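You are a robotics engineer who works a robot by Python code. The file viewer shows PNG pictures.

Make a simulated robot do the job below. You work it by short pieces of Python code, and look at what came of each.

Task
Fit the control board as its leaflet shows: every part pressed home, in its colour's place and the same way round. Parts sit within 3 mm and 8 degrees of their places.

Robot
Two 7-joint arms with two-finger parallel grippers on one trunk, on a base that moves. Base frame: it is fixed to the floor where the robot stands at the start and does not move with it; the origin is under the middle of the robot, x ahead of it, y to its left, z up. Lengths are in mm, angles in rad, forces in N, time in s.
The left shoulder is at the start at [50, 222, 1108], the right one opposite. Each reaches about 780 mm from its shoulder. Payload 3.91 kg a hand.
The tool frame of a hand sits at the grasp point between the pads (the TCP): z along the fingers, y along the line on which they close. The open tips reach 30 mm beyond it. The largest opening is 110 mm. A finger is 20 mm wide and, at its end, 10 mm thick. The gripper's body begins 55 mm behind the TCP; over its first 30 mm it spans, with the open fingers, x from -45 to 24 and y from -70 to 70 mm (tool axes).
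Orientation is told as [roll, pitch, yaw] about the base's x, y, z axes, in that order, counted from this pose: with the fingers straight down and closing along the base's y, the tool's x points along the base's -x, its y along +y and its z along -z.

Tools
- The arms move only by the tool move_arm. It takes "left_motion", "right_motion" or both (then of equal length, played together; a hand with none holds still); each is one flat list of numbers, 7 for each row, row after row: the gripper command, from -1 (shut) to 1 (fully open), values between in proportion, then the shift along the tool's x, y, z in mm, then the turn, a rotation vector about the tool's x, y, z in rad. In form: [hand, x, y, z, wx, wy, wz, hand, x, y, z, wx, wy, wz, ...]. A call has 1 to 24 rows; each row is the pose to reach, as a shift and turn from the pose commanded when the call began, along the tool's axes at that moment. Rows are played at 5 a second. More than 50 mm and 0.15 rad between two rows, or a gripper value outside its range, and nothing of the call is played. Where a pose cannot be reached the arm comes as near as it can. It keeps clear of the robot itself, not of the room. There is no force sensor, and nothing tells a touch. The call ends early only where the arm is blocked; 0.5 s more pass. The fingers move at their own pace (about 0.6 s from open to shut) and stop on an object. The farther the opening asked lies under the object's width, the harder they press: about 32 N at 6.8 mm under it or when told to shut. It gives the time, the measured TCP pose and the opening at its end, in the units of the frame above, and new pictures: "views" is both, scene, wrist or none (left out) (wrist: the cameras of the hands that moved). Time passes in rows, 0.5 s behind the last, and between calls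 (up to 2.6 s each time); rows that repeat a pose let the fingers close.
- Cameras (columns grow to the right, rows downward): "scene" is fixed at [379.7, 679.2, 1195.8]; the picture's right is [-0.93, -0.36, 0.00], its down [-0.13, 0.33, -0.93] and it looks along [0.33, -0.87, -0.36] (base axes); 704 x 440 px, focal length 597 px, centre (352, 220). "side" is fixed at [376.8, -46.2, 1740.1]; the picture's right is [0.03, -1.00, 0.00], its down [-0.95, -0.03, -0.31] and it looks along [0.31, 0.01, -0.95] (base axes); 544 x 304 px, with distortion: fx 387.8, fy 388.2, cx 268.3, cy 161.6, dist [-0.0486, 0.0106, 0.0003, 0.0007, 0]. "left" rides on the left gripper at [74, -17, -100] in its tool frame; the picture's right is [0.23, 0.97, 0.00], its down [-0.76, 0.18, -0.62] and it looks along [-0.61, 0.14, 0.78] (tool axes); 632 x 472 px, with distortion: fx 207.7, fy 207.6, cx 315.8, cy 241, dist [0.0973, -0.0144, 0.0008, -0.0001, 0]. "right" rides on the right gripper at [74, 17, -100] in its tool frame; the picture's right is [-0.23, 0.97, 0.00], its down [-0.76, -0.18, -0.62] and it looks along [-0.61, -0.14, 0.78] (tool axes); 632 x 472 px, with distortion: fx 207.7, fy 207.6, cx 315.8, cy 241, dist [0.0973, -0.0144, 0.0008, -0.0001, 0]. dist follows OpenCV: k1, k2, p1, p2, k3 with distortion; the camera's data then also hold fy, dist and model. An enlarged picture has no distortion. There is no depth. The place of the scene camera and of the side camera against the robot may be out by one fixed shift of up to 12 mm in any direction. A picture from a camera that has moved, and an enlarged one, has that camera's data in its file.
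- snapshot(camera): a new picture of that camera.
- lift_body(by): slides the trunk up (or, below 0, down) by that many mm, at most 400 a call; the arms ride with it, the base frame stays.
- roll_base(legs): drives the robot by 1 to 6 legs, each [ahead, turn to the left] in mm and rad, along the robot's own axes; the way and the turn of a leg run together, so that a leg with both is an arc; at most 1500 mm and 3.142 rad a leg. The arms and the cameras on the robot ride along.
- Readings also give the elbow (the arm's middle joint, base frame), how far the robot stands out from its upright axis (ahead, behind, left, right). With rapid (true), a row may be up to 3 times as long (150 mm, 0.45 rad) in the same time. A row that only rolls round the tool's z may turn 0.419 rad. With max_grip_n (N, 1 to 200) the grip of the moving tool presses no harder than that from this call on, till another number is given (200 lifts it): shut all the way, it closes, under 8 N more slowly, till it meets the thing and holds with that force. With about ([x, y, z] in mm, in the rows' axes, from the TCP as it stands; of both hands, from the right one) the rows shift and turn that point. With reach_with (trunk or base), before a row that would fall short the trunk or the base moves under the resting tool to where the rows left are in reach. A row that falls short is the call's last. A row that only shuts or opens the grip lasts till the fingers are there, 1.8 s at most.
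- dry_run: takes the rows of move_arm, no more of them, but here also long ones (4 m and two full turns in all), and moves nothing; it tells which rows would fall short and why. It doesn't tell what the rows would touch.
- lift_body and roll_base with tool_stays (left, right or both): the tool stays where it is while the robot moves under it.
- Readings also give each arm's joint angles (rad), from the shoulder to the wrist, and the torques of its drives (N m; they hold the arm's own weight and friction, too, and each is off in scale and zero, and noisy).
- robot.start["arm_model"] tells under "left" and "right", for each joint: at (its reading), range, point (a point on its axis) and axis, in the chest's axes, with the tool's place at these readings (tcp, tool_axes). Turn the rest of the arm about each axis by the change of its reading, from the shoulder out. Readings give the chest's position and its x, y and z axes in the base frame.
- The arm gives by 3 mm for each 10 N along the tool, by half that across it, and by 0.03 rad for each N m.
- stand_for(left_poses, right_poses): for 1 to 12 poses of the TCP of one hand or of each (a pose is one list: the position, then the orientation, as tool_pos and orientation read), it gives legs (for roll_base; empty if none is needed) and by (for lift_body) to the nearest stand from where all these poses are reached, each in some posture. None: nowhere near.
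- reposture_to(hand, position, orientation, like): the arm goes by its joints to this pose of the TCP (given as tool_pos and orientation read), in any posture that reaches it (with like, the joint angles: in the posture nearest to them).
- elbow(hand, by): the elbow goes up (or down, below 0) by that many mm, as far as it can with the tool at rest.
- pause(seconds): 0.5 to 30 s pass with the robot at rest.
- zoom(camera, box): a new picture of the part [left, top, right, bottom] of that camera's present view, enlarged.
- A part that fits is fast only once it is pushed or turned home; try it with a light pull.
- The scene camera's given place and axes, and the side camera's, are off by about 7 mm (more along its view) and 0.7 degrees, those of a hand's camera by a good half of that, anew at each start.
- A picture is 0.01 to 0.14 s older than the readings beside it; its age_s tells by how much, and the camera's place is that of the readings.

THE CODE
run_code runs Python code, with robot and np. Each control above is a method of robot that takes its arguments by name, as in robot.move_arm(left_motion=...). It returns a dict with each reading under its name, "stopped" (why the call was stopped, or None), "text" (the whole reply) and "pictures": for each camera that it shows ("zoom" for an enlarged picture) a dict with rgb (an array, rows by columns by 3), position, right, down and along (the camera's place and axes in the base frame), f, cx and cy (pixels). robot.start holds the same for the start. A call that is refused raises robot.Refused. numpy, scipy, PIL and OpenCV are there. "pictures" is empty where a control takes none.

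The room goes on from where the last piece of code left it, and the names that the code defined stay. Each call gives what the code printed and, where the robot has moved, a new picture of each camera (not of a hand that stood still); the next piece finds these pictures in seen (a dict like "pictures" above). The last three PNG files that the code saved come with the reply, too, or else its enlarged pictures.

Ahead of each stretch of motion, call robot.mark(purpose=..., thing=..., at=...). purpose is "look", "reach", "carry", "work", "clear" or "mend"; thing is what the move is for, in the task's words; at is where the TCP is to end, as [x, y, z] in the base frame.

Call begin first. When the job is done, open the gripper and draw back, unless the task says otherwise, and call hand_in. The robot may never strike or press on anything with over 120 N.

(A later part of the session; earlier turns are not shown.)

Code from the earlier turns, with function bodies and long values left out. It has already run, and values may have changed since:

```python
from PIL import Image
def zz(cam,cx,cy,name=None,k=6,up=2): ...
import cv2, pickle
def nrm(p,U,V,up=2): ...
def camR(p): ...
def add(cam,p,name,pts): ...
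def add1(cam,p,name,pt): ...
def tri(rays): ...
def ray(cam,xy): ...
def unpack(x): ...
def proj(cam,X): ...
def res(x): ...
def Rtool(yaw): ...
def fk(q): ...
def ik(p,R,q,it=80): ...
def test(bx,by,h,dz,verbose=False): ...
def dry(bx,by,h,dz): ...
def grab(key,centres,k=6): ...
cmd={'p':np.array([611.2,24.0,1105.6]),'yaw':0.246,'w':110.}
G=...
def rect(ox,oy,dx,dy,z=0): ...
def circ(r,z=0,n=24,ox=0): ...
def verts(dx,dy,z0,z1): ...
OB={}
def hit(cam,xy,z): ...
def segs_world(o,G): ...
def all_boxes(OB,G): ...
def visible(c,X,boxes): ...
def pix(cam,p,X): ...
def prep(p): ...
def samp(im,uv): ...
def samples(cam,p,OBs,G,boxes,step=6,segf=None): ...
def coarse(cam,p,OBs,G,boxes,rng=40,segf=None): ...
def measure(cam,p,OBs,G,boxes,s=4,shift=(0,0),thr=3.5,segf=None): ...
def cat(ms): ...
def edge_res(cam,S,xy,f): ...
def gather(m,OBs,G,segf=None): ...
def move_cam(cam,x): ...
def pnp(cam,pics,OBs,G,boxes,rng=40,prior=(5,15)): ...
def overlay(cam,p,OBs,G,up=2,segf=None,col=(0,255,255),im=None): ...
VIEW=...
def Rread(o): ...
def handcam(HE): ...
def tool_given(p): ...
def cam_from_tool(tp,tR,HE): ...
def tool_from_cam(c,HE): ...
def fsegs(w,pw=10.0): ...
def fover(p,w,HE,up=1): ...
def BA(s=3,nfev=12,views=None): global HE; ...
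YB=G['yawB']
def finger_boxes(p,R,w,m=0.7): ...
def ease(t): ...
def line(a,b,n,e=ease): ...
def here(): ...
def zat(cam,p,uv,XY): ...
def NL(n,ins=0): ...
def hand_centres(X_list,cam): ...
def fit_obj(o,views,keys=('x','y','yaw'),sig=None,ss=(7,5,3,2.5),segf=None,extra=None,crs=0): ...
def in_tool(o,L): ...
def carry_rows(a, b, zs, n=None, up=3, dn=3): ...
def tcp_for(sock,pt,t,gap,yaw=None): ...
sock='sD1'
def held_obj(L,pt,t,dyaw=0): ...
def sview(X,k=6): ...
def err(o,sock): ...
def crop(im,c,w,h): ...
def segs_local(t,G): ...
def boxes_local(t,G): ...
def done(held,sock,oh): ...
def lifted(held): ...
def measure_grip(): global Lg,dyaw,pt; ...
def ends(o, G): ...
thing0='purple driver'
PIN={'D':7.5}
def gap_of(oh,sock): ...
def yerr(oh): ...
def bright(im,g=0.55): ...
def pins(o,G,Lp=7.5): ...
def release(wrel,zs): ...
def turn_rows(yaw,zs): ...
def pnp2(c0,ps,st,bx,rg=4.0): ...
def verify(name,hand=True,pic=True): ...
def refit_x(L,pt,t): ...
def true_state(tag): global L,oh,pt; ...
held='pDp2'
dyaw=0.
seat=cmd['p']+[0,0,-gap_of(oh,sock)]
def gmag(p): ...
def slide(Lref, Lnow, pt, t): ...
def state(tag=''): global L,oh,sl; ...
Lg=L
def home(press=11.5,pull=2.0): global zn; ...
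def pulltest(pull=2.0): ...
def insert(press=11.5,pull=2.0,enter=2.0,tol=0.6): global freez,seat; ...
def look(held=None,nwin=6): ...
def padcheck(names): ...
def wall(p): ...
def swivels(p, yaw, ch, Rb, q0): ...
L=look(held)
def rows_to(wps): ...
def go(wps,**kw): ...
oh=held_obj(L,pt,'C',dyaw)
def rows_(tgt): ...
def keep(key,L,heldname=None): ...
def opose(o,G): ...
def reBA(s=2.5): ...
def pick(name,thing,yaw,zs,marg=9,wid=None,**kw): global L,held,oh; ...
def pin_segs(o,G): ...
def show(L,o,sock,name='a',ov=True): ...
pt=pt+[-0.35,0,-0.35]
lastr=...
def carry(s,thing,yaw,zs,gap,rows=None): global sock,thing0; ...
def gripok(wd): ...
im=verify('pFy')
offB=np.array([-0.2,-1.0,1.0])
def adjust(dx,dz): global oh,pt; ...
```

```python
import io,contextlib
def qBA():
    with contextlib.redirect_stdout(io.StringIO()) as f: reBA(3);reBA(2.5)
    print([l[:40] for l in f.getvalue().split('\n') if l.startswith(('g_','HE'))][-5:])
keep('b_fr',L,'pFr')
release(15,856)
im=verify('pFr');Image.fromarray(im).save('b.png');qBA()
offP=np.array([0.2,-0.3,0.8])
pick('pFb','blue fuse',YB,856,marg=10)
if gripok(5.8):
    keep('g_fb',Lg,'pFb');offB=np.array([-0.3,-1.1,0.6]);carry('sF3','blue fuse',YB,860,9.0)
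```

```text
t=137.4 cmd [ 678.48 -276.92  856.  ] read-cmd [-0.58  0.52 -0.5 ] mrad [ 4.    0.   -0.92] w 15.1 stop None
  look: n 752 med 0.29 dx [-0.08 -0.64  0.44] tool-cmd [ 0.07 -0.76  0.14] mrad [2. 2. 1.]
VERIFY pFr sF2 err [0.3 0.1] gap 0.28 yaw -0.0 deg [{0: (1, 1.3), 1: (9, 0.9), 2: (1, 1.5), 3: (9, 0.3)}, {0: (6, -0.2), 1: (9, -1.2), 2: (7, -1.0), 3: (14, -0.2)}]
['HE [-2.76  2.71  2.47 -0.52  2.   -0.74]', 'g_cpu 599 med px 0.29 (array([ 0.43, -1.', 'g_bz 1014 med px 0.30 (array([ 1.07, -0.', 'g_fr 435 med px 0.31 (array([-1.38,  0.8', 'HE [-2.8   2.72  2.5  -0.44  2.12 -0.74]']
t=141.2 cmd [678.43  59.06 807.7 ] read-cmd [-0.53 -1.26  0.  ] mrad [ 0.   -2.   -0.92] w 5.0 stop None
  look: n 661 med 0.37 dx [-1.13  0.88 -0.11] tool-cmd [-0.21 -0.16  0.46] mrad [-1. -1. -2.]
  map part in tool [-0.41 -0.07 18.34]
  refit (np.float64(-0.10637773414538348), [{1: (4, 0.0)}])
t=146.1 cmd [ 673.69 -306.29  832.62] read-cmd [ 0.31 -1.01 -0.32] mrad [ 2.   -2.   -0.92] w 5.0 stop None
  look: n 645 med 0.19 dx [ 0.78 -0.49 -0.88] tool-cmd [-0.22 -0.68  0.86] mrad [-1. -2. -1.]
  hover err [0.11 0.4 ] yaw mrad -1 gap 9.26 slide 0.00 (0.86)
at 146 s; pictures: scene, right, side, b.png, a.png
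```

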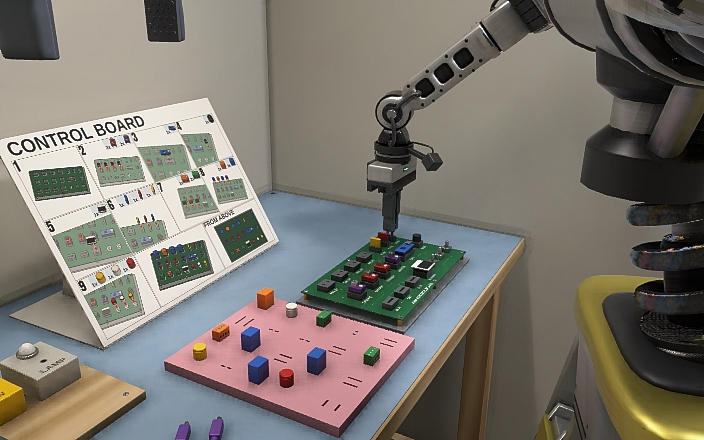

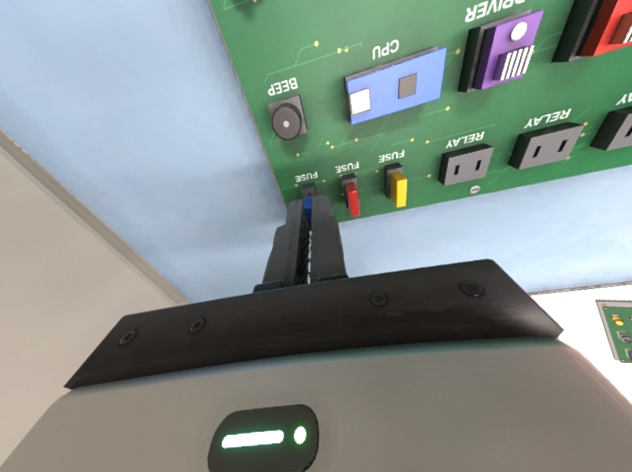

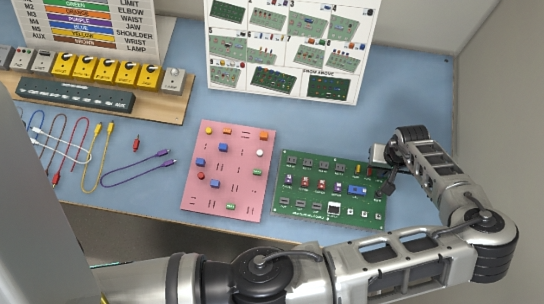

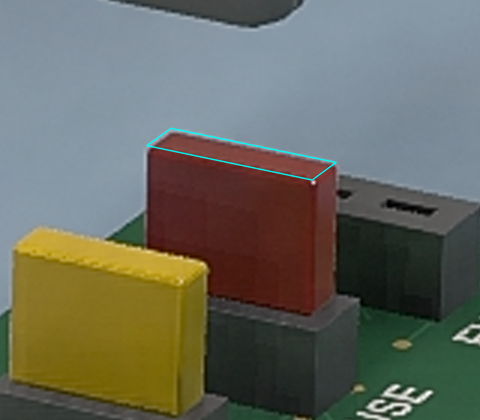

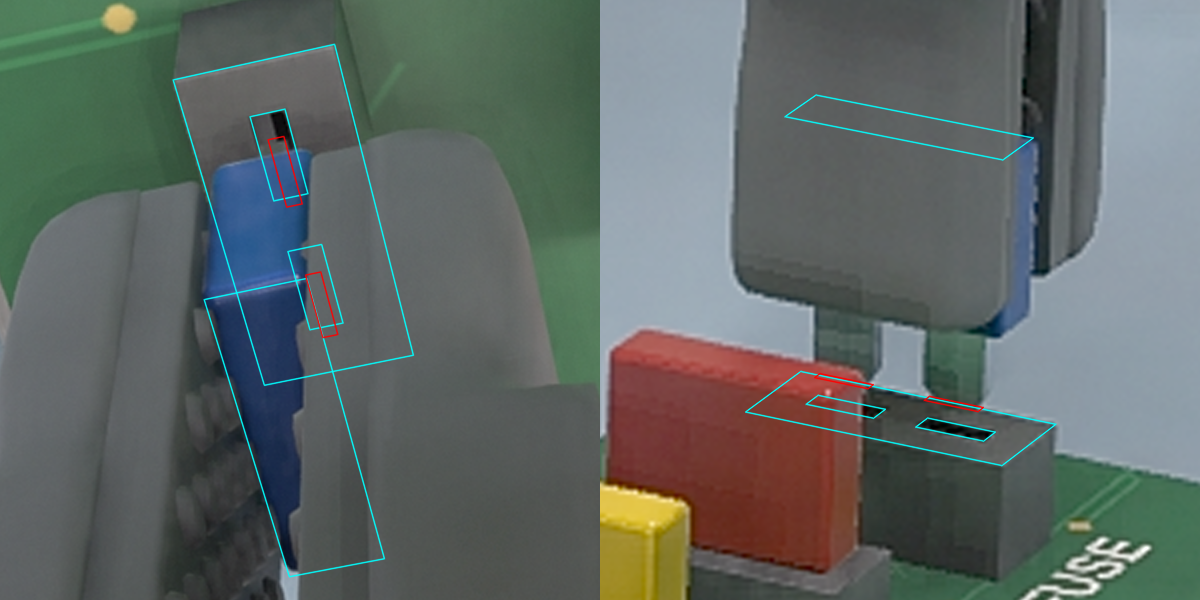

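```python
adjust(0.12,0)
print(insert(press=11,tol=0.5))
```

```text
adjusted err [-0.01  0.41] gap 9.26
t=147.1 cmd [ 673.6  -306.7   825.35] read-cmd [-0.8  -0.7   3.35] mrad [ 0.   -2.   -2.92] w 5.0 stop None
  look: n 590 med 0.16 dx [0.04 0.25 0.77] tool-cmd [ 0.14 -0.7   3.91] mrad [-2. -2. -1.]
  entered err [ 0.26 -0.03] yaw mrad -1 gap 5.04 slide 0.00 (0.85)
t=147.9 cmd [ 673.6  -306.7   812.35] read-cmd [-1.   -0.4  10.25] mrad [-1.   -4.   -4.92] w 5.0 stop None
  look: n 585 med 0.15 dx [0.06 1.19 0.2 ] tool-cmd [ 0.19 -0.7  11.6 ] mrad [-3. -4. -3.]
  pressed err [ 0.35 -0.05] yaw mrad -3 gap -0.26 slide 0.00 (0.86)
  force ~36 N
t=148.6 cmd [ 673.6  -306.7   825.09] read-cmd [-1.   -0.6  -2.29] mrad [ 3.   -3.    0.08] w 5.0 stop None
  look: n 541 med 0.17 dx [ 0.23 -0.33 -0.18] tool-cmd [ 0.2  -0.81 -1.02] mrad [ 0. -4. -0.]
  pulled err [ 0.35 -0.1 ] yaw mrad -0 gap -0.14 slide 0.00 (0.86)
  force ~-6 N
True
at 149 s; pictures: scene, right, side, a.png
```

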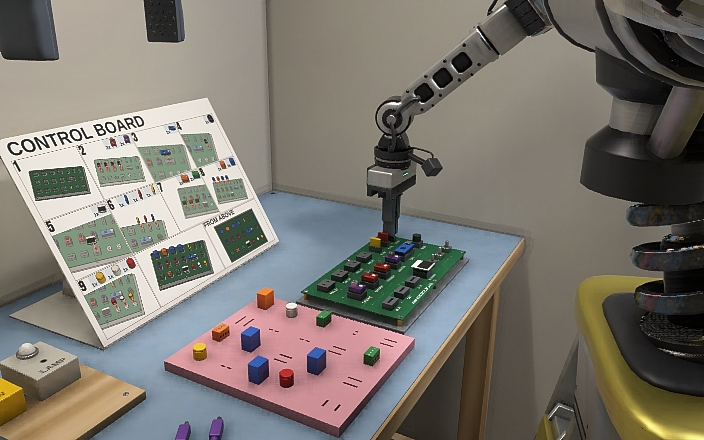

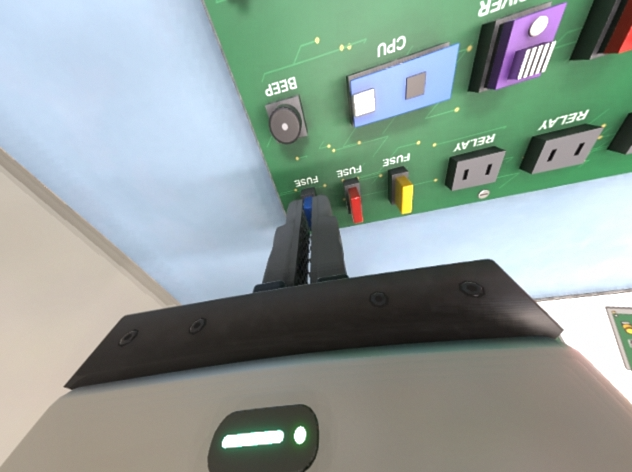

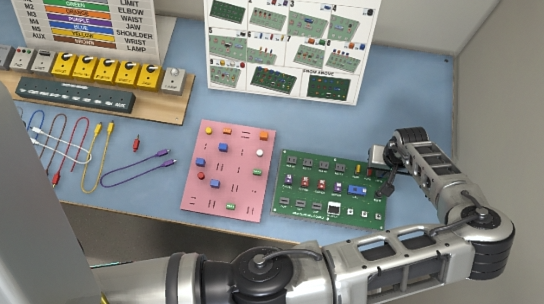

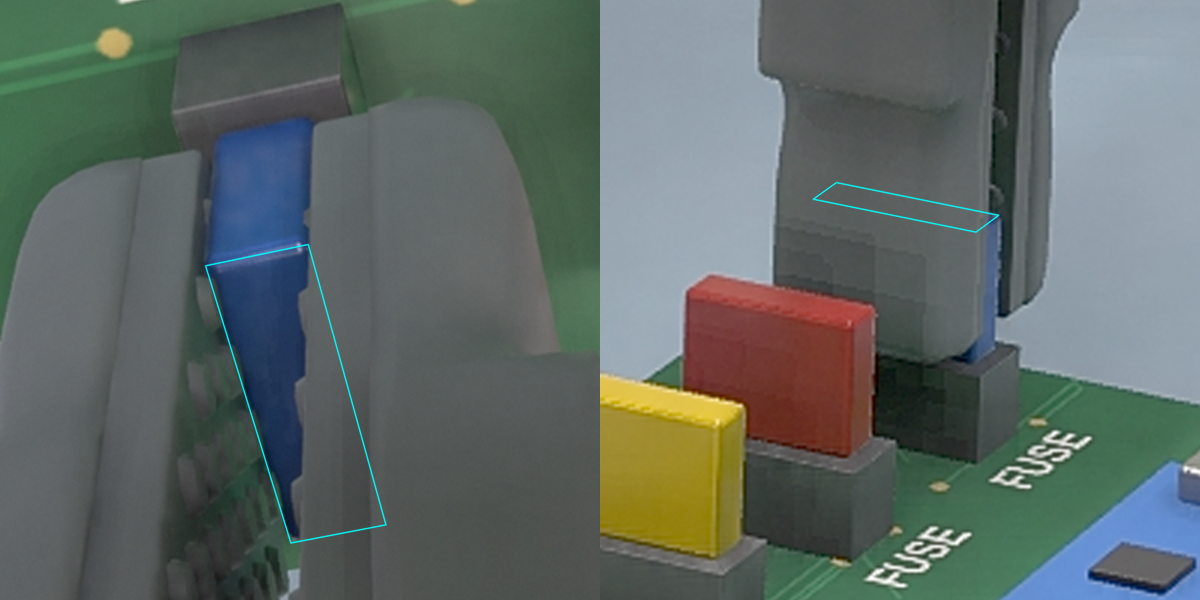

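```python
release(15,856)
im=verify('pFb');Image.fromarray(im).save('b.png')
offP=np.array([0.1,-0.2,0.5])
pick('pOg1','green terminal block',YB,856,marg=10)
if gripok(20.8):
    keep('g_og1',Lg,'pOg1');offB=np.array([-0.4,-0.2,0.6]);carry('sO3','green terminal block',YB,860,9.5)
```

```text
t=149.8 cmd [ 673.6 -306.7  856. ] read-cmd [-2.4 -1.4 -0.6] mrad [ 5.   -2.    0.08] w 14.9 stop None
  look: n 580 med 0.18 dx [ 0.43 -1.05  1.1 ] tool-cmd [-1.81 -1.59  0.51] mrad [ 2. -2.  0.]
VERIFY pFb sF3 err [ 0.28 -0.33] gap -0.06 yaw -0.1 deg [{0: (1, 0.7), 1: (9, 0.6), 3: (9, 0.4)}, {0: (4, -0.8), 1: (14, -0.1), 2: (7, -0.7), 3: (5, -0.7)}]
t=154.0 cmd [671.47   9.36 808.  ] read-cmd [-0.67  0.34 -0.8 ] mrad [ 2.   -5.   -1.92] w 19.6 stop None
  look: n 712 med 0.40 dx [ 0.06 -0.35  0.35] tool-cmd [0.15 0.22 0.21] mrad [-1. -5. -2.]
  map part in tool [ 0.08 -0.42 18.4 ]
  refit (np.float64(-0.3600940659199682), [{0: (12, 0.1), 1: (4, 0.3)}])
t=158.2 cmd [ 586.13 -143.34  833.21] read-cmd [-1.43  0.04 -0.01] mrad [ 2.   -5.   -3.92] w 19.6 stop None
  look: n 710 med 0.21 dx [-1.14 -0.62 -0.41] tool-cmd [-0.62  0.31  0.21] mrad [-1. -7. -1.]
  hover err [-0.09  0.5 ] yaw mrad -1 gap 9.06 slide -0.05 (0.85)
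at 158 s; pictures: scene, right, side, b.png, a.png
```

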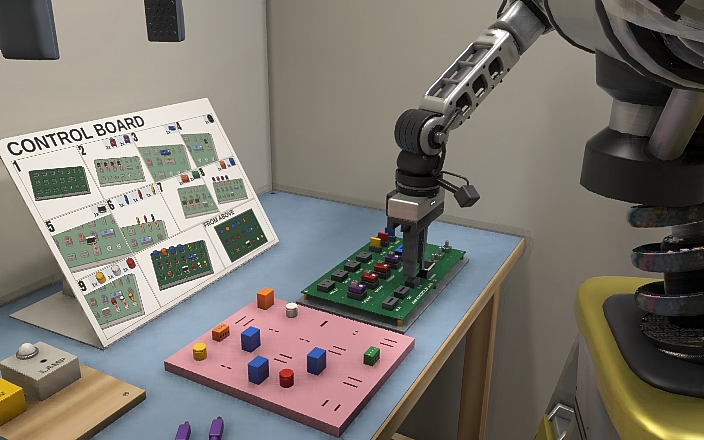

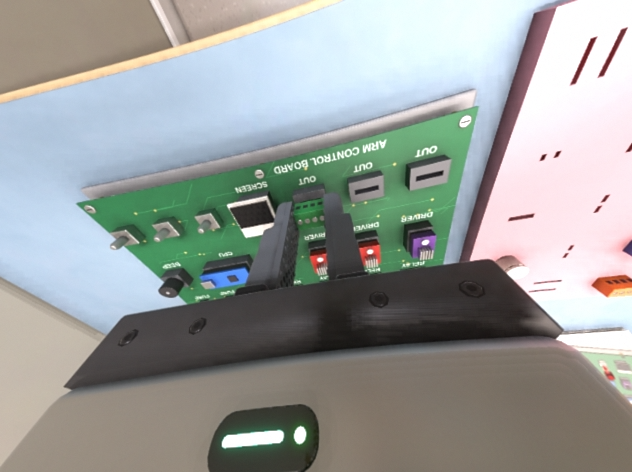

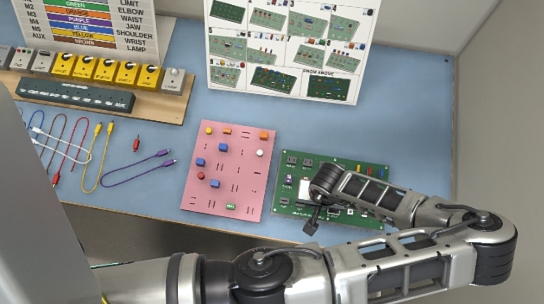

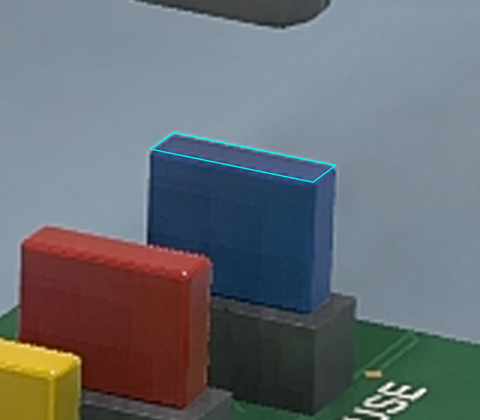

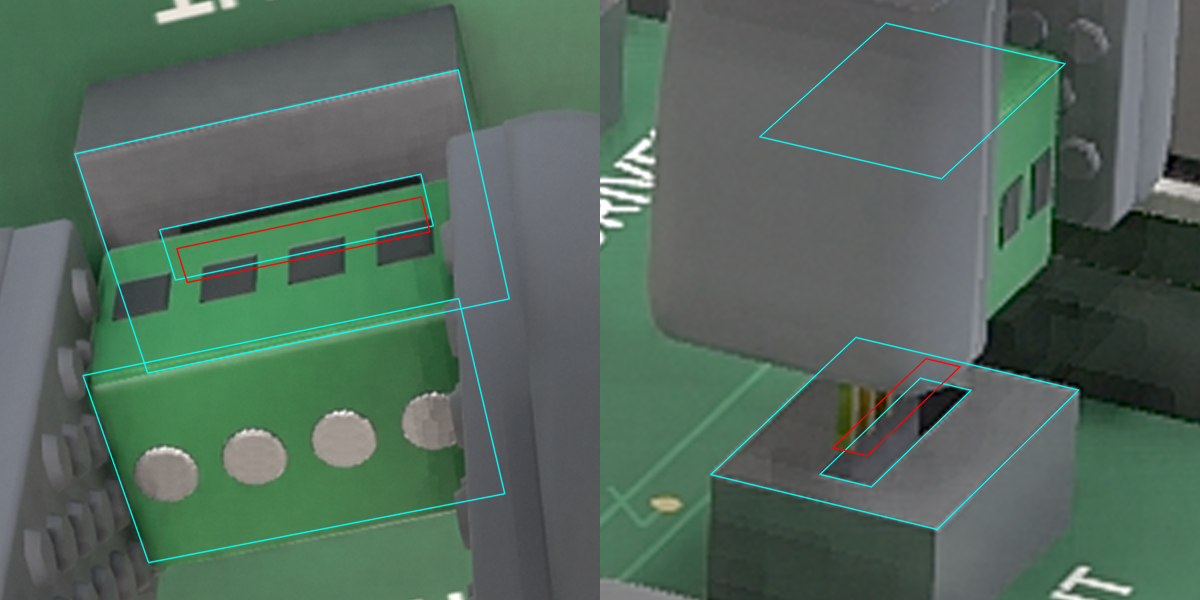

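```python
adjust(-0.33,-0.2)
print(insert(press=11,tol=0.6))
```

```text
adjusted err [0.24 0.46] gap 9.26
t=159.3 cmd [ 585.79 -143.79  825.95] read-cmd [-0.99  1.69  2.55] mrad [ 0.   -6.   -1.92] w 19.6 stop None
  look: n 610 med 0.22 dx [-0.57  0.93 -0.19] tool-cmd [-0.52  0.47  2.93] mrad [-2. -9. -2.]
  entered err [0.03 0.13] yaw mrad -2 gap 4.72 slide -0.05 (0.84)
t=160.1 cmd [ 585.79 -143.79  812.95] read-cmd [-0.99  0.29  9.95] mrad [-2.   -8.   -1.92] w 19.6 stop None
  look: n 560 med 0.20 dx [ 0.47 -0.61 -0.78] tool-cmd [-0.42  0.66 10.67] mrad [-4. -8. -2.]
  pressed err [0.12 0.29] yaw mrad -2 gap -0.55 slide -0.05 (0.84)
  force ~35 N
t=160.8 cmd [ 585.79 -143.79  825.4 ] read-cmd [-0.79  0.09 -2.3 ] mrad [ 2.   -1.   -2.92] w 19.6 stop None
  look: n 582 med 0.20 dx [-1.08 -0.36 -0.95] tool-cmd [-0.28  0.52 -1.67] mrad [-0. -4. -1.]
  pulled err [0.18 0.22] yaw mrad -1 gap -0.43 slide -0.05 (0.84)
  force ~-6 N
True
at 161 s; pictures: scene, right, side, a.png
```

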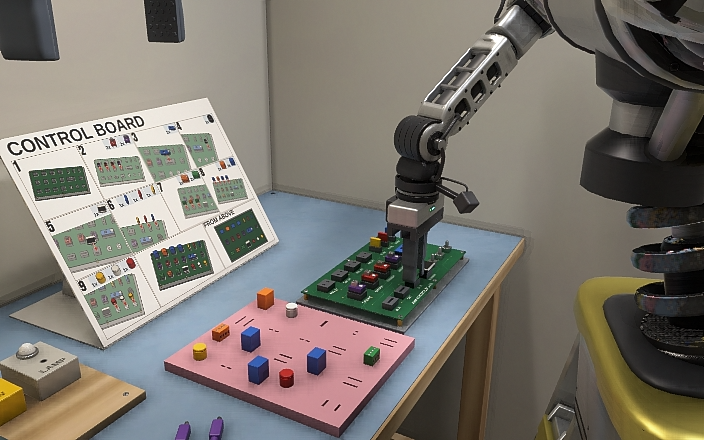

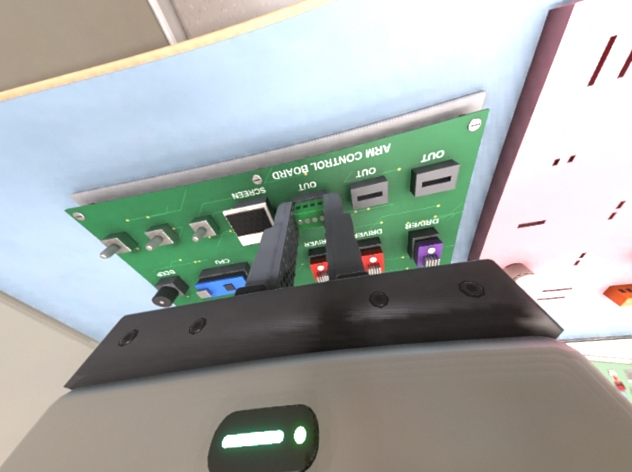

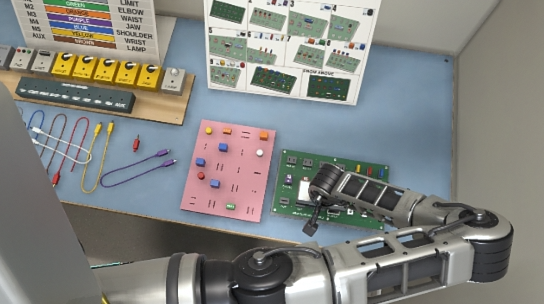

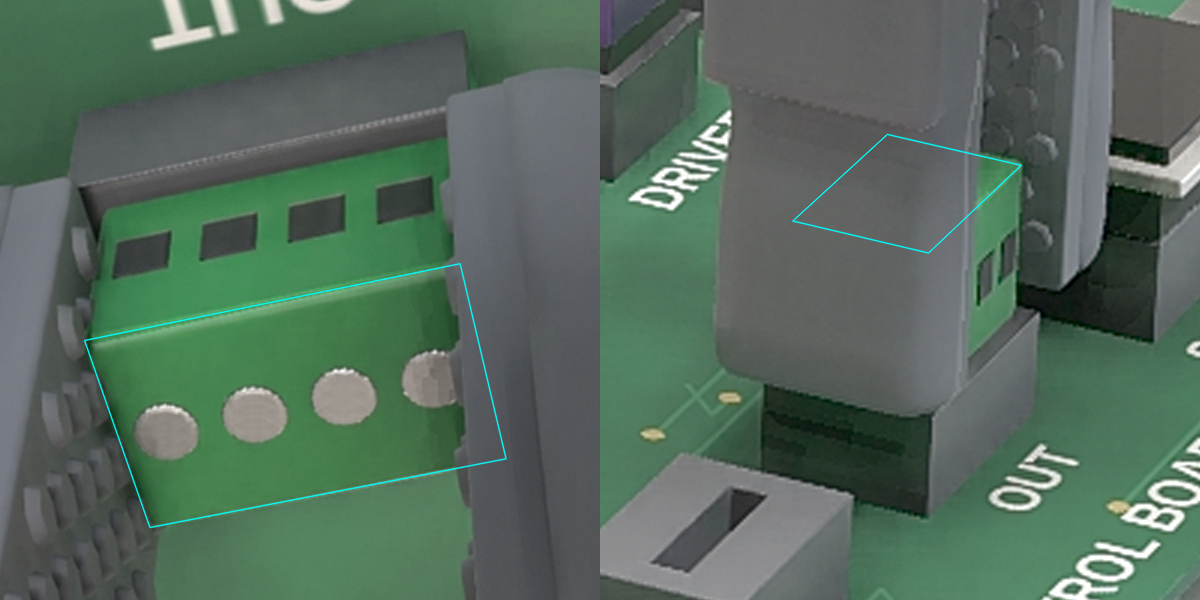

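```python
def autofix():
    global pt
    d=refit_x(Lg,pt,OB[held]['t'])[0];d=float(np.clip(d,-0.6,0.6));pt=pt+[0.6*d,0,0.8*d]
def gripok(wd): 
    ok=abs(lastr['right_width']-(wd-0.9))<1.3 and Lg['e']<0.7 and abs(refit_x(Lg,pt,OB[held]['t'])[0])<0.6
    if not ok: print('CHECK GRIP')
    else: autofix()
    return ok
keep('b_o3',L,'pOg1')
release(26.5,856)
im=verify('pOg1');Image.fromarray(im).save('b.png');qBA()
pick('pOo','orange terminal block',YB,856,marg=10)
if gripok(20.8):
    keep('g_oo',Lg,'pOo');offB=np.array([-0.4,0.3,0.4]);carry('sO2','orange terminal block',YB,860,9.5)
```

```text
t=161.8 cmd [ 585.79 -143.79  856.  ] read-cmd [ 0.21  0.79 -1.  ] mrad [ 2.   -1.   -0.92] w 26.9 stop None
  look: n 849 med 0.28 dx [-0.2   0.11 -0.36] tool-cmd [ 0.27 -0.23 -0.42] mrad [ 0. -3. -1.]
VERIFY pOg1 sO3 err [0.17 0.19] gap -0.08 yaw 0.6 deg [{0: (7, 0.1), 1: (7, -0.2), 2: (5, -1.6), 3: (7, -0.4)}, {0: (14, -0.2), 1: (14, -0.4), 2: (14, -0.1), 3: (10, -0.6)}]
['g_bz 1007 med px 0.26 (array([ 1.31, -0.', 'g_fr 350 med px 0.28 (array([-1.17,  0.7', 'g_fb 559 med px 0.29 (array([-1.08,  0.9', 'g_og1 682 med px 0.27 (array([ 0.23, -0.', 'HE [-2.74  2.74  2.43 -0.47  1.97 -0.52]']
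t=165.7 cmd [784.52  94.4  808.  ] read-cmd [ 0.98 -1.2   0.2 ] mrad [ 2.    0.   -2.92] w 19.9 stop None
  look: n 426 med 0.48 dx [-0.03 -1.34 -0.23] tool-cmd [ 0.5  -1.04  2.03] mrad [ 5. -2. -2.]
  map part in tool [ 0.53  0.66 20.11]
  refit (np.float64(-0.6842026353143427), [{0: (12, -0.3), 1: (14, -0.1)}])
CHECK GRIP
at 166 s; pictures: scene, right, side, b.png, a.png
```

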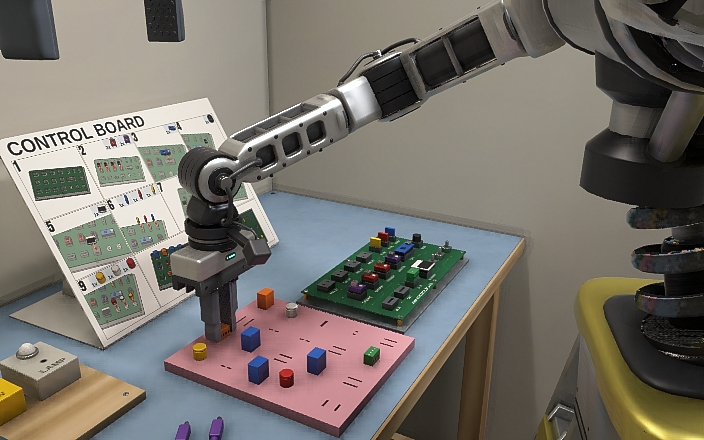

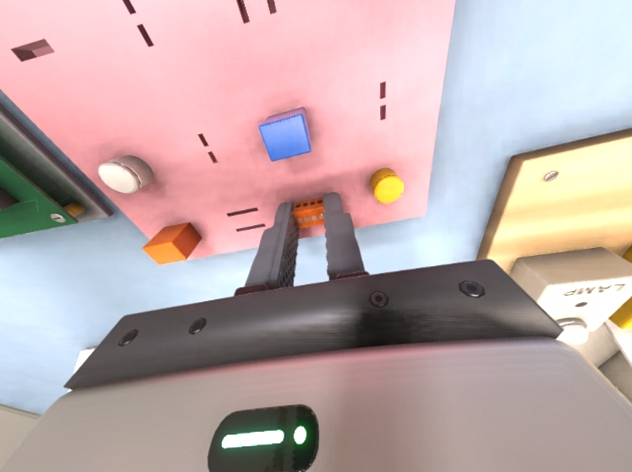

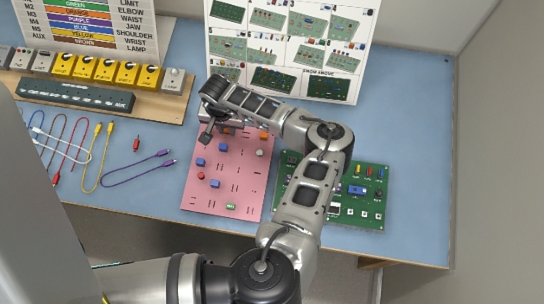

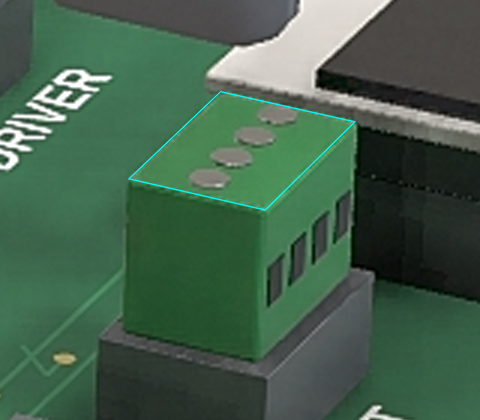

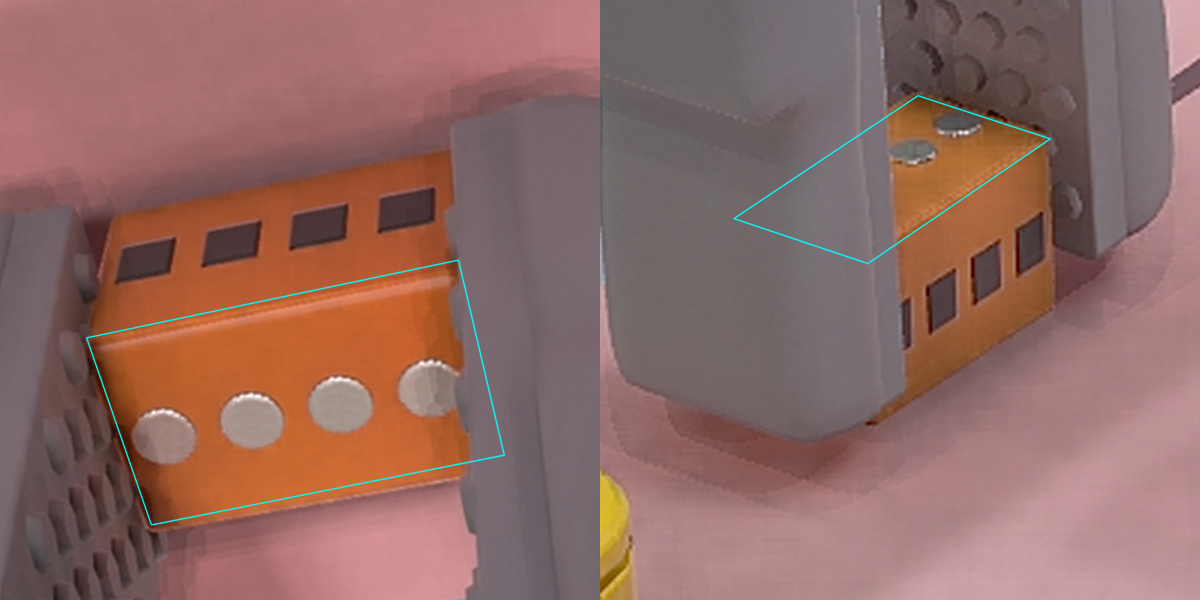

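```python
autofix();keep('g_oo',Lg,'pOo');offB=np.array([-0.4,0.3,0.4]);carry('sO2','orange terminal block',YB,860,9.5);print(refit_x(L,pt,'O'))
```

```text
t=170.0 cmd [ 592.05 -103.15  834.84] read-cmd [ 0.75  0.05 -0.54] mrad [ 2.   -1.   -2.92] w 19.9 stop None
  look: n 779 med 0.27 dx [0.01 0.15 1.46] tool-cmd [1.07 0.05 2.35] mrad [ 1.  1. -2.]
  hover err [ 1.46 -0.24] yaw mrad -2 gap 11.50 slide 0.05 (0.93)
(np.float64(-0.06619498181108957), [{0: (12, -0.1), 1: (14, -0.1)}])
at 170 s; pictures: scene, right, side, a.png
```

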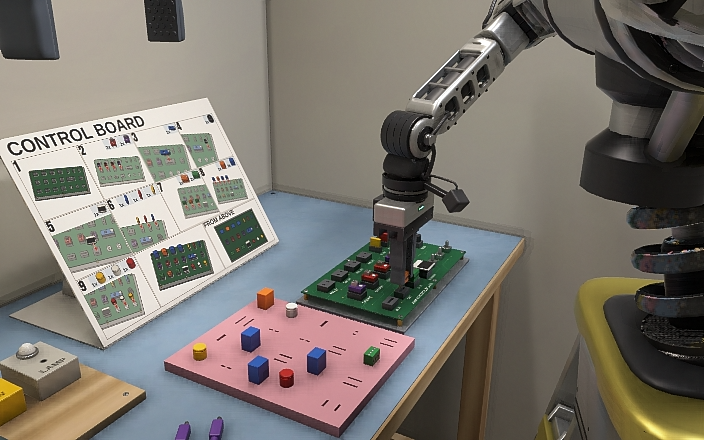

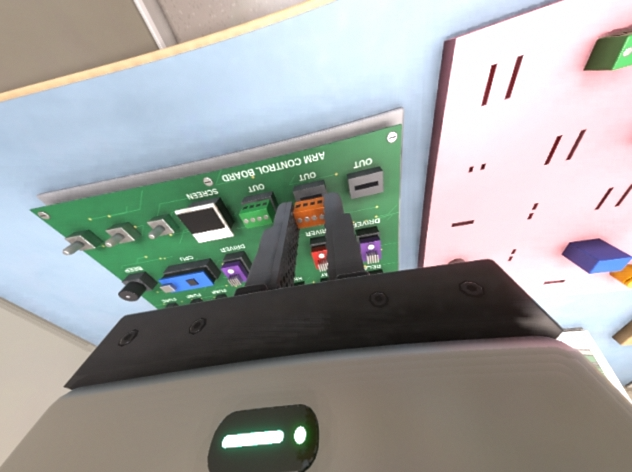

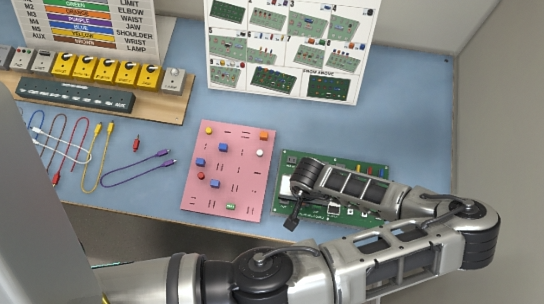

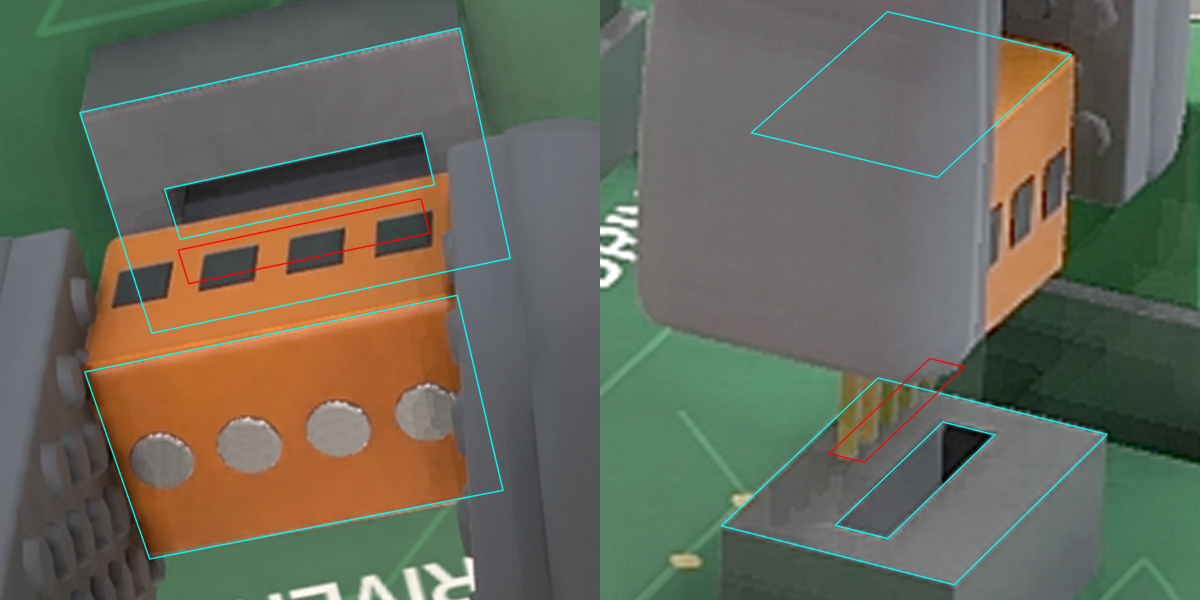

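```python
print(insert(press=11,tol=0.6))
```

```text
t=170.7 cmd [ 590.48 -102.91  831.34] read-cmd [ 0.42 -0.49  1.06] mrad [-1.   -1.   -5.92] w 19.9 stop None
  look: n 768 med 0.28 dx [ 0.13 -0.22  1.04] tool-cmd [ 1.1  -1.13  1.68] mrad [-0. -1. -3.]
  lined up err [-0.04 -1.2 ] yaw mrad -3 gap 7.33 slide 0.05 (0.94)
STILL OFF
False
at 171 s; pictures: scene, right, side, a.png
```

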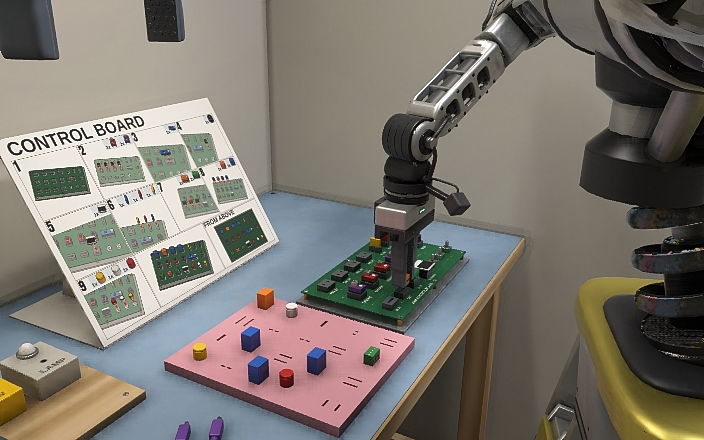

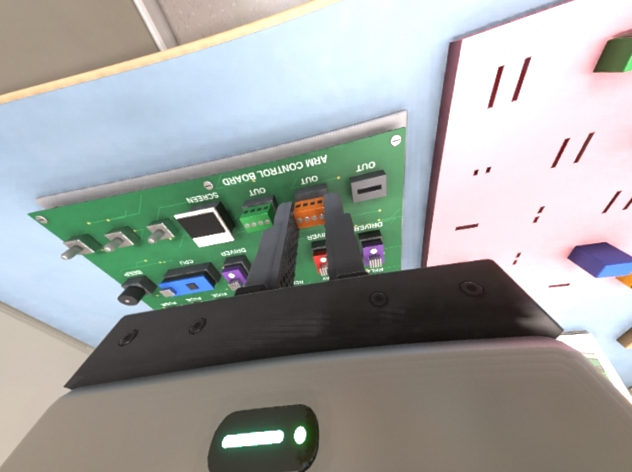

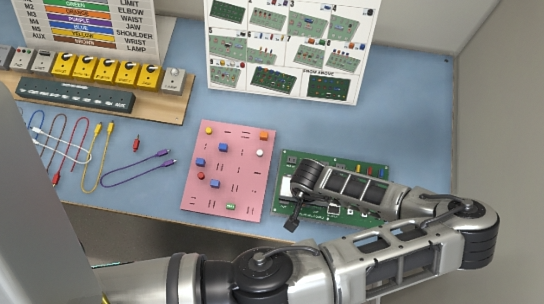

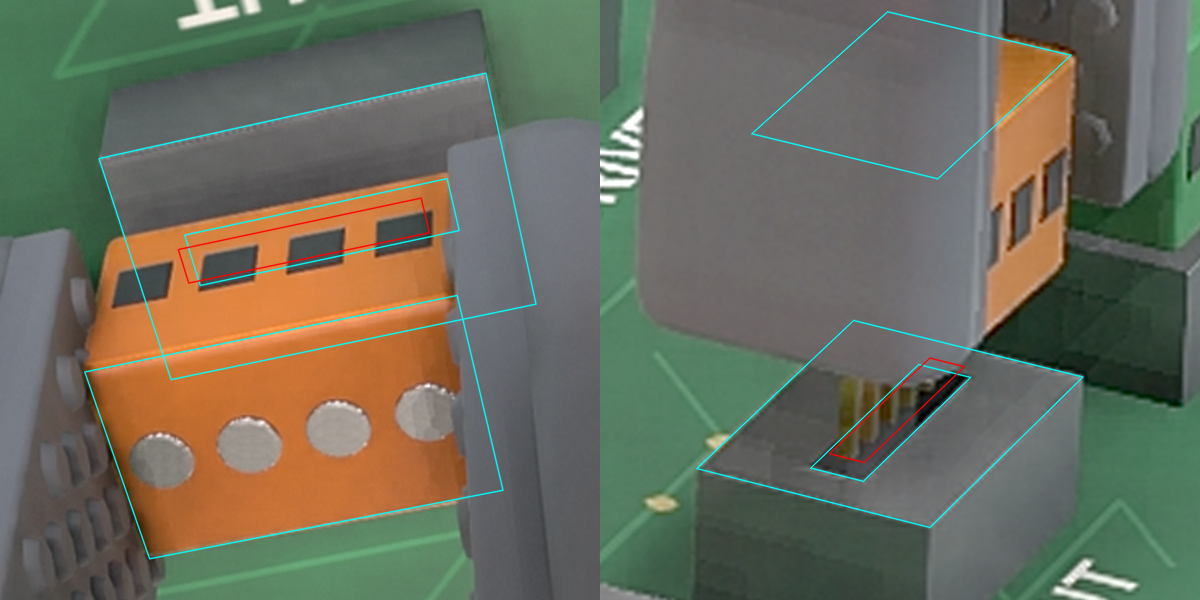

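```python
def insert(press=11,pull=2.0,enter=2.0,tol=0.6):
    global seat,freez
    Lp=PIN[oh['t']];wd=cmd['w']
    for k in range(3):
        e=err(oh,sock)+[0.1,0];gap=gap_of(oh,sock);yw=cmd['yaw']-(yerr(oh)*0.7 if abs(yerr(oh))>0.005 and oh['t']!='K' else 0)
        seat=cmd['p']+[-e[0],-e[1],-gap];freez=L['tp'][2]-cmd['p'][2]
        if np.abs(e).max()<tol+(0.15 if k else 0): break
        if k==2: show(L,oh,sock);print('STILL OFF');return False
        g2=max(min(gap,Lp+1.5),Lp+0.6);go([(seat+[0,0,(gap+g2)/2],yw,wd),(seat+[0,0,g2],yw,wd)]);state('lined up')
    zs=[(gap+Lp)/2] if gap>Lp+1.2 or np.abs(e).max()>0.35 else []
    zs+=[Lp-1.5,(Lp-1.5+enter)/2,enter]
    go([(seat+[0,0,z],yw,wd) for z in zs]);state('entered')
    if gap_of(oh,sock)>Lp-0.9: show(L,oh,sock);print('NOT ENTERED');return False
    return home(press,pull)
print(insert())
```

```text
t=171.2 cmd [ 590.42 -101.71  831.61] read-cmd [ 1.88 -0.19 -0.71] mrad [-1.   -3.   -5.92] w 19.9 stop None
  look: n 772 med 0.29 dx [ 0.02 -1.04  0.51] tool-cmd [ 1.26 -0.97  0.62] mrad [-2. -2. -3.]
  lined up err [0.09 0.12] yaw mrad -3 gap 6.54 slide 0.05 (0.95)
t=172.1 cmd [ 590.24 -101.83  827.07] read-cmd [ 0.56 -0.07  2.93] mrad [-3.   -6.   -3.92] w 19.9 stop None
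  look: n 764 med 0.41 dx [0.57 0.39 0.45] tool-cmd [ 1.4  -0.59  3.64] mrad [-4. -9. -4.]
  entered err [0.18 0.36] yaw mrad -4 gap 4.96 slide 0.00 (0.94)
t=172.8 cmd [ 590.24 -101.83  814.07] read-cmd [ 1.66 -0.57  9.43] mrad [-8.   -9.   -2.92] w 19.7 stop None
  look: n 695 med 0.29 dx [0.56 0.33 0.62] tool-cmd [ 1.36 -0.62 10.86] mrad [-9. -6. -4.]
  pressed err [0.08 0.21] yaw mrad -4 gap -0.62 slide 0.20 (0.92)
  force ~34 N
t=173.5 cmd [ 590.24 -101.83  826.3 ] read-cmd [ 1.86 -0.87 -2.5 ] mrad [ 0.   -2.   -2.92] w 19.7 stop None
  look: n 742 med 0.33 dx [-0.62  0.38  0.65] tool-cmd [ 1.52 -0.8  -1.3 ] mrad [-3. -2. -3.]
  pulled err [0.15 0.16] yaw mrad -3 gap -0.49 slide 0.25 (0.91)
  force ~-6 N
True
at 173 s; pictures: scene, right, side, a.png
```

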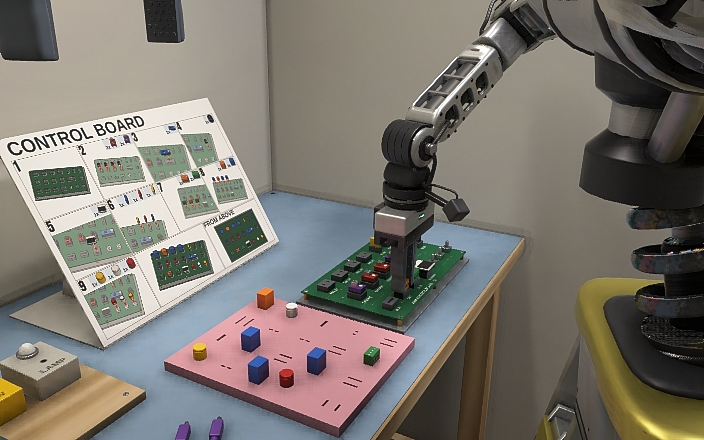

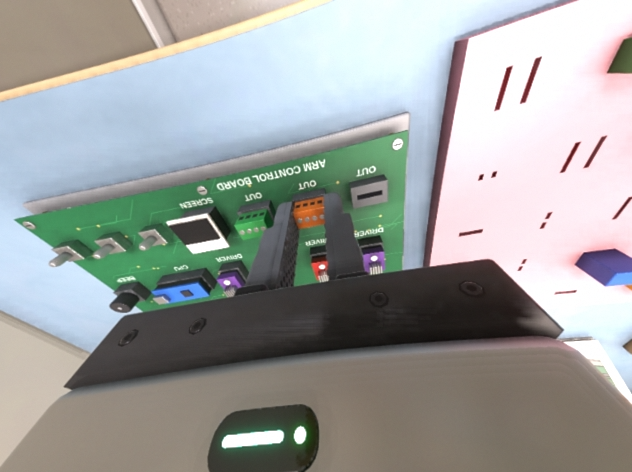

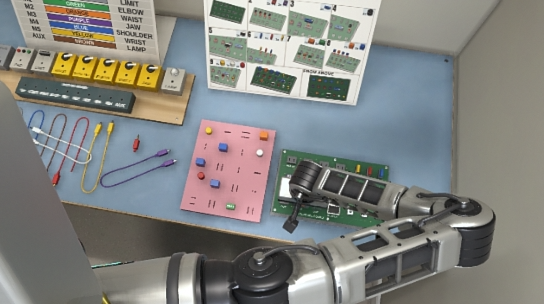

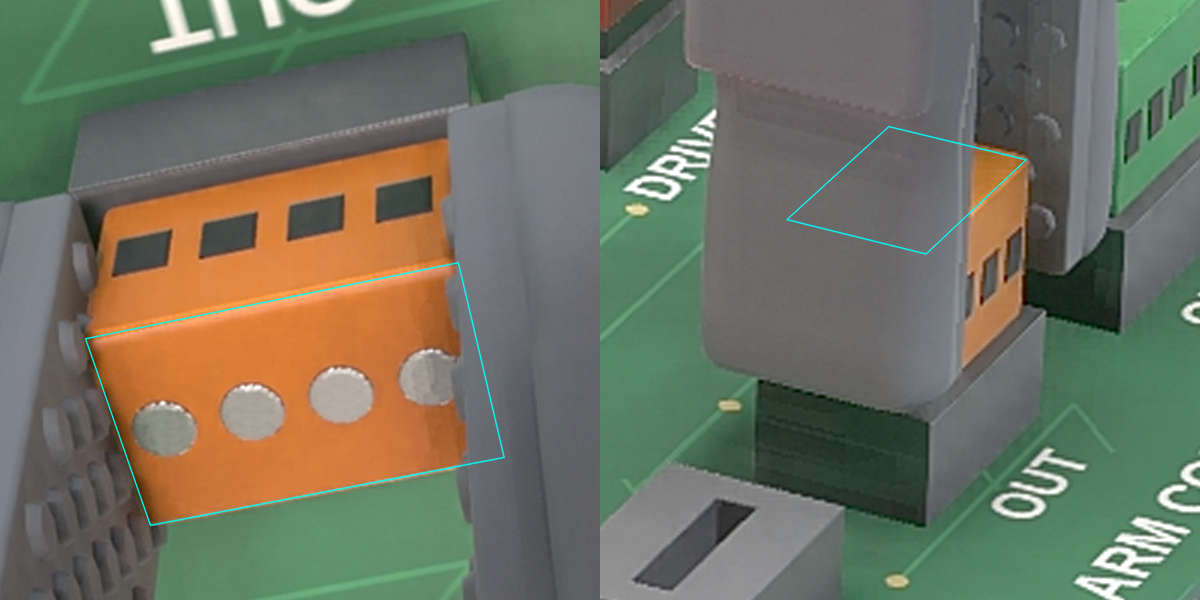

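```python
release(27.5,856)
im=verify('pOo');Image.fromarray(im).save('b.png')
offP=np.array([0.5,-0.2,0.4])
pick('pOg2','second green terminal block',YB,856,marg=10)
if gripok(20.8):
    keep('g_og2',Lg,'pOg2');offB=np.array([0.5,-0.2,0.6]);carry('sO1','second green terminal block',YB,852,9.5)
```

```text
t=174.5 cmd [ 590.24 -101.83  856.  ] read-cmd [-0.24 -0.77 -1.4 ] mrad [ 0.   -4.   -0.92] w 28.0 stop None
  look: n 853 med 0.26 dx [-0.54 -1.43  0.07] tool-cmd [-0.19 -0.5   0.84] mrad [-1. -3. -3.]
VERIFY pOo sO2 err [0.08 0.  ] gap -0.14 yaw -0.0 deg [{0: (6, -0.2), 1: (4, -0.3), 2: (7, -1.9), 3: (7, -1.2)}, {0: (14, -0.3), 1: (14, -0.0), 2: (14, -0.3), 3: (14, -0.7)}]
t=177.3 cmd [579.33  72.63 808.1 ] read-cmd [-0.33  0.27 -1.  ] mrad [-2.   -2.   -4.92] w 20.2 stop None
  look: n 557 med 0.35 dx [-2.41  0.56  0.62] tool-cmd [0.45 1.2  0.64] mrad [-5. -5. -3.]
  map part in tool [-0.14 -1.3  18.82]
  refit (np.float64(-0.12796682701401849), [{0: (12, -0.2), 1: (13, 0.2)}])
t=181.1 cmd [596.49 -61.97 833.73] read-cmd [ 0.51 -0.33  0.07] mrad [ 0.   -2.   -4.92] w 20.2 stop None
  look: n 706 med 0.30 dx [ 0.09 -0.36 -0.8 ] tool-cmd [ 1.25 -0.14  0.81] mrad [-5. -4. -4.]
  hover err [ 0.83 -0.04] yaw mrad -4 gap 9.61 slide -0.10 (0.86)
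at 181 s; pictures: scene, right, side, b.png, a.png
```

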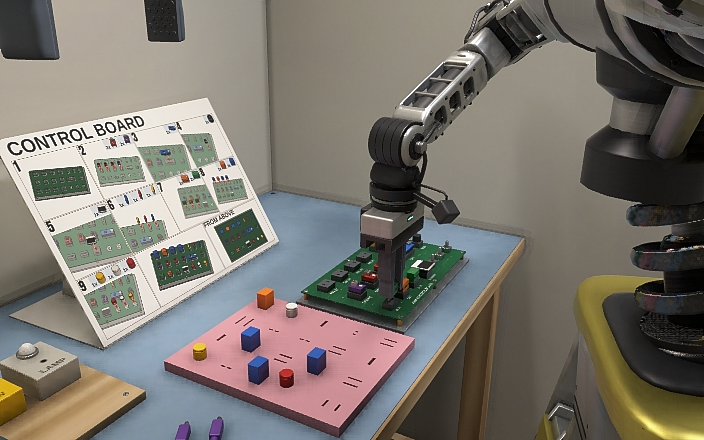

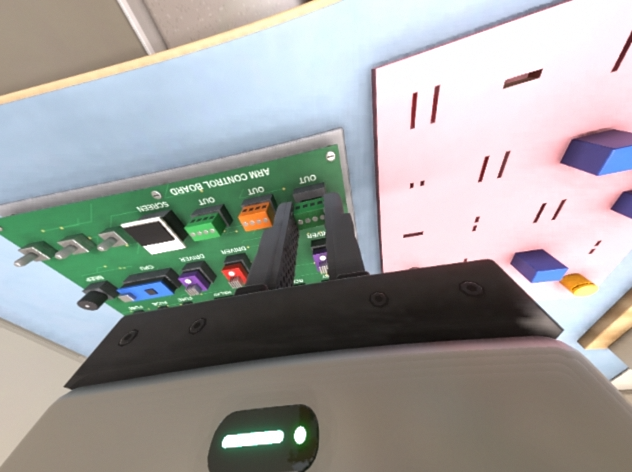

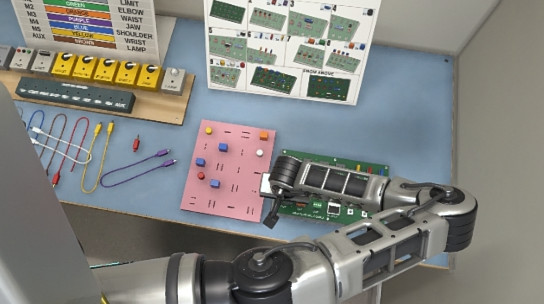

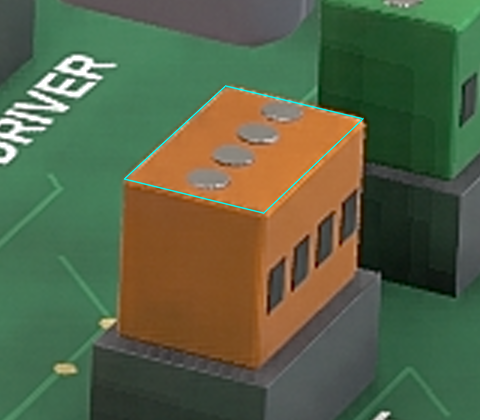

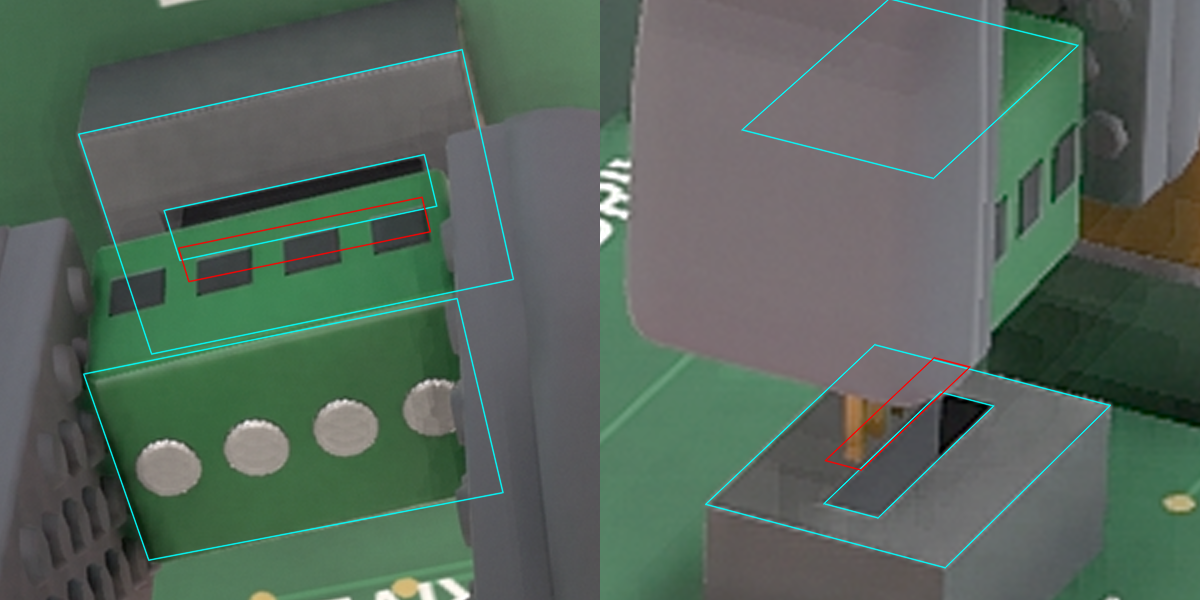

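```python
def blobs(p):
    im=prep(p);sat=im.max(-1)-im.min(-1);m=((im[...,1]-np.maximum(im[...,0],im[...,2]))<14).astype(np.uint8)
    m=cv2.morphologyEx(m,cv2.MORPH_OPEN,np.ones((3,3)))
    n,lab,st,ce=cv2.connectedComponentsWithStats(m)
    return [(ce[i].round(1),int(st[i,4]),int(im[lab==i].mean())) for i in range(1,n) if 250<st[i,4]<1400 and 200<ce[i][0]<420 and 130<ce[i][1]<330]
ref=VIEW['b_o3']['pics'][0];cur=L['ps'][0]
br,bc=blobs(ref),blobs(cur);print(br);print(bc)
Image.fromarray(np.hstack([crop(overlay(L['c'],p,{},G,3),(920,700),720,640) for p in (ref,cur)])).save('a.png')
padcheck(['pRb1','pRb2','pRb3','pRo'])
```

```text
[(array([260.2, 132.9]), 359, 200), (array([374.1, 222.5]), 466, 40), (array([329.6, 231.8]), 440, 45), (array([286. , 240.9]), 440, 47), (array([242.3, 250. ]), 440, 43), (array([343.6, 320.9]), 700, 133), (array([299. , 329.9]), 666, 132)]
[(array([372.6, 217.7]), 470, 42), (array([328.5, 227.9]), 462, 46), (array([284.7, 238.3]), 454, 44), (array([241.1, 248.6]), 465, 41), (array([345.4, 316.4]), 734, 124), (array([300.9, 326.4]), 732, 129)]
pRb1 moved -0.40 0.38
pRb2 moved -0.40 0.39
pRb3 moved -0.29 0.38
pRo moved -0.52 0.46
at 181 s; pictures: a.png
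```

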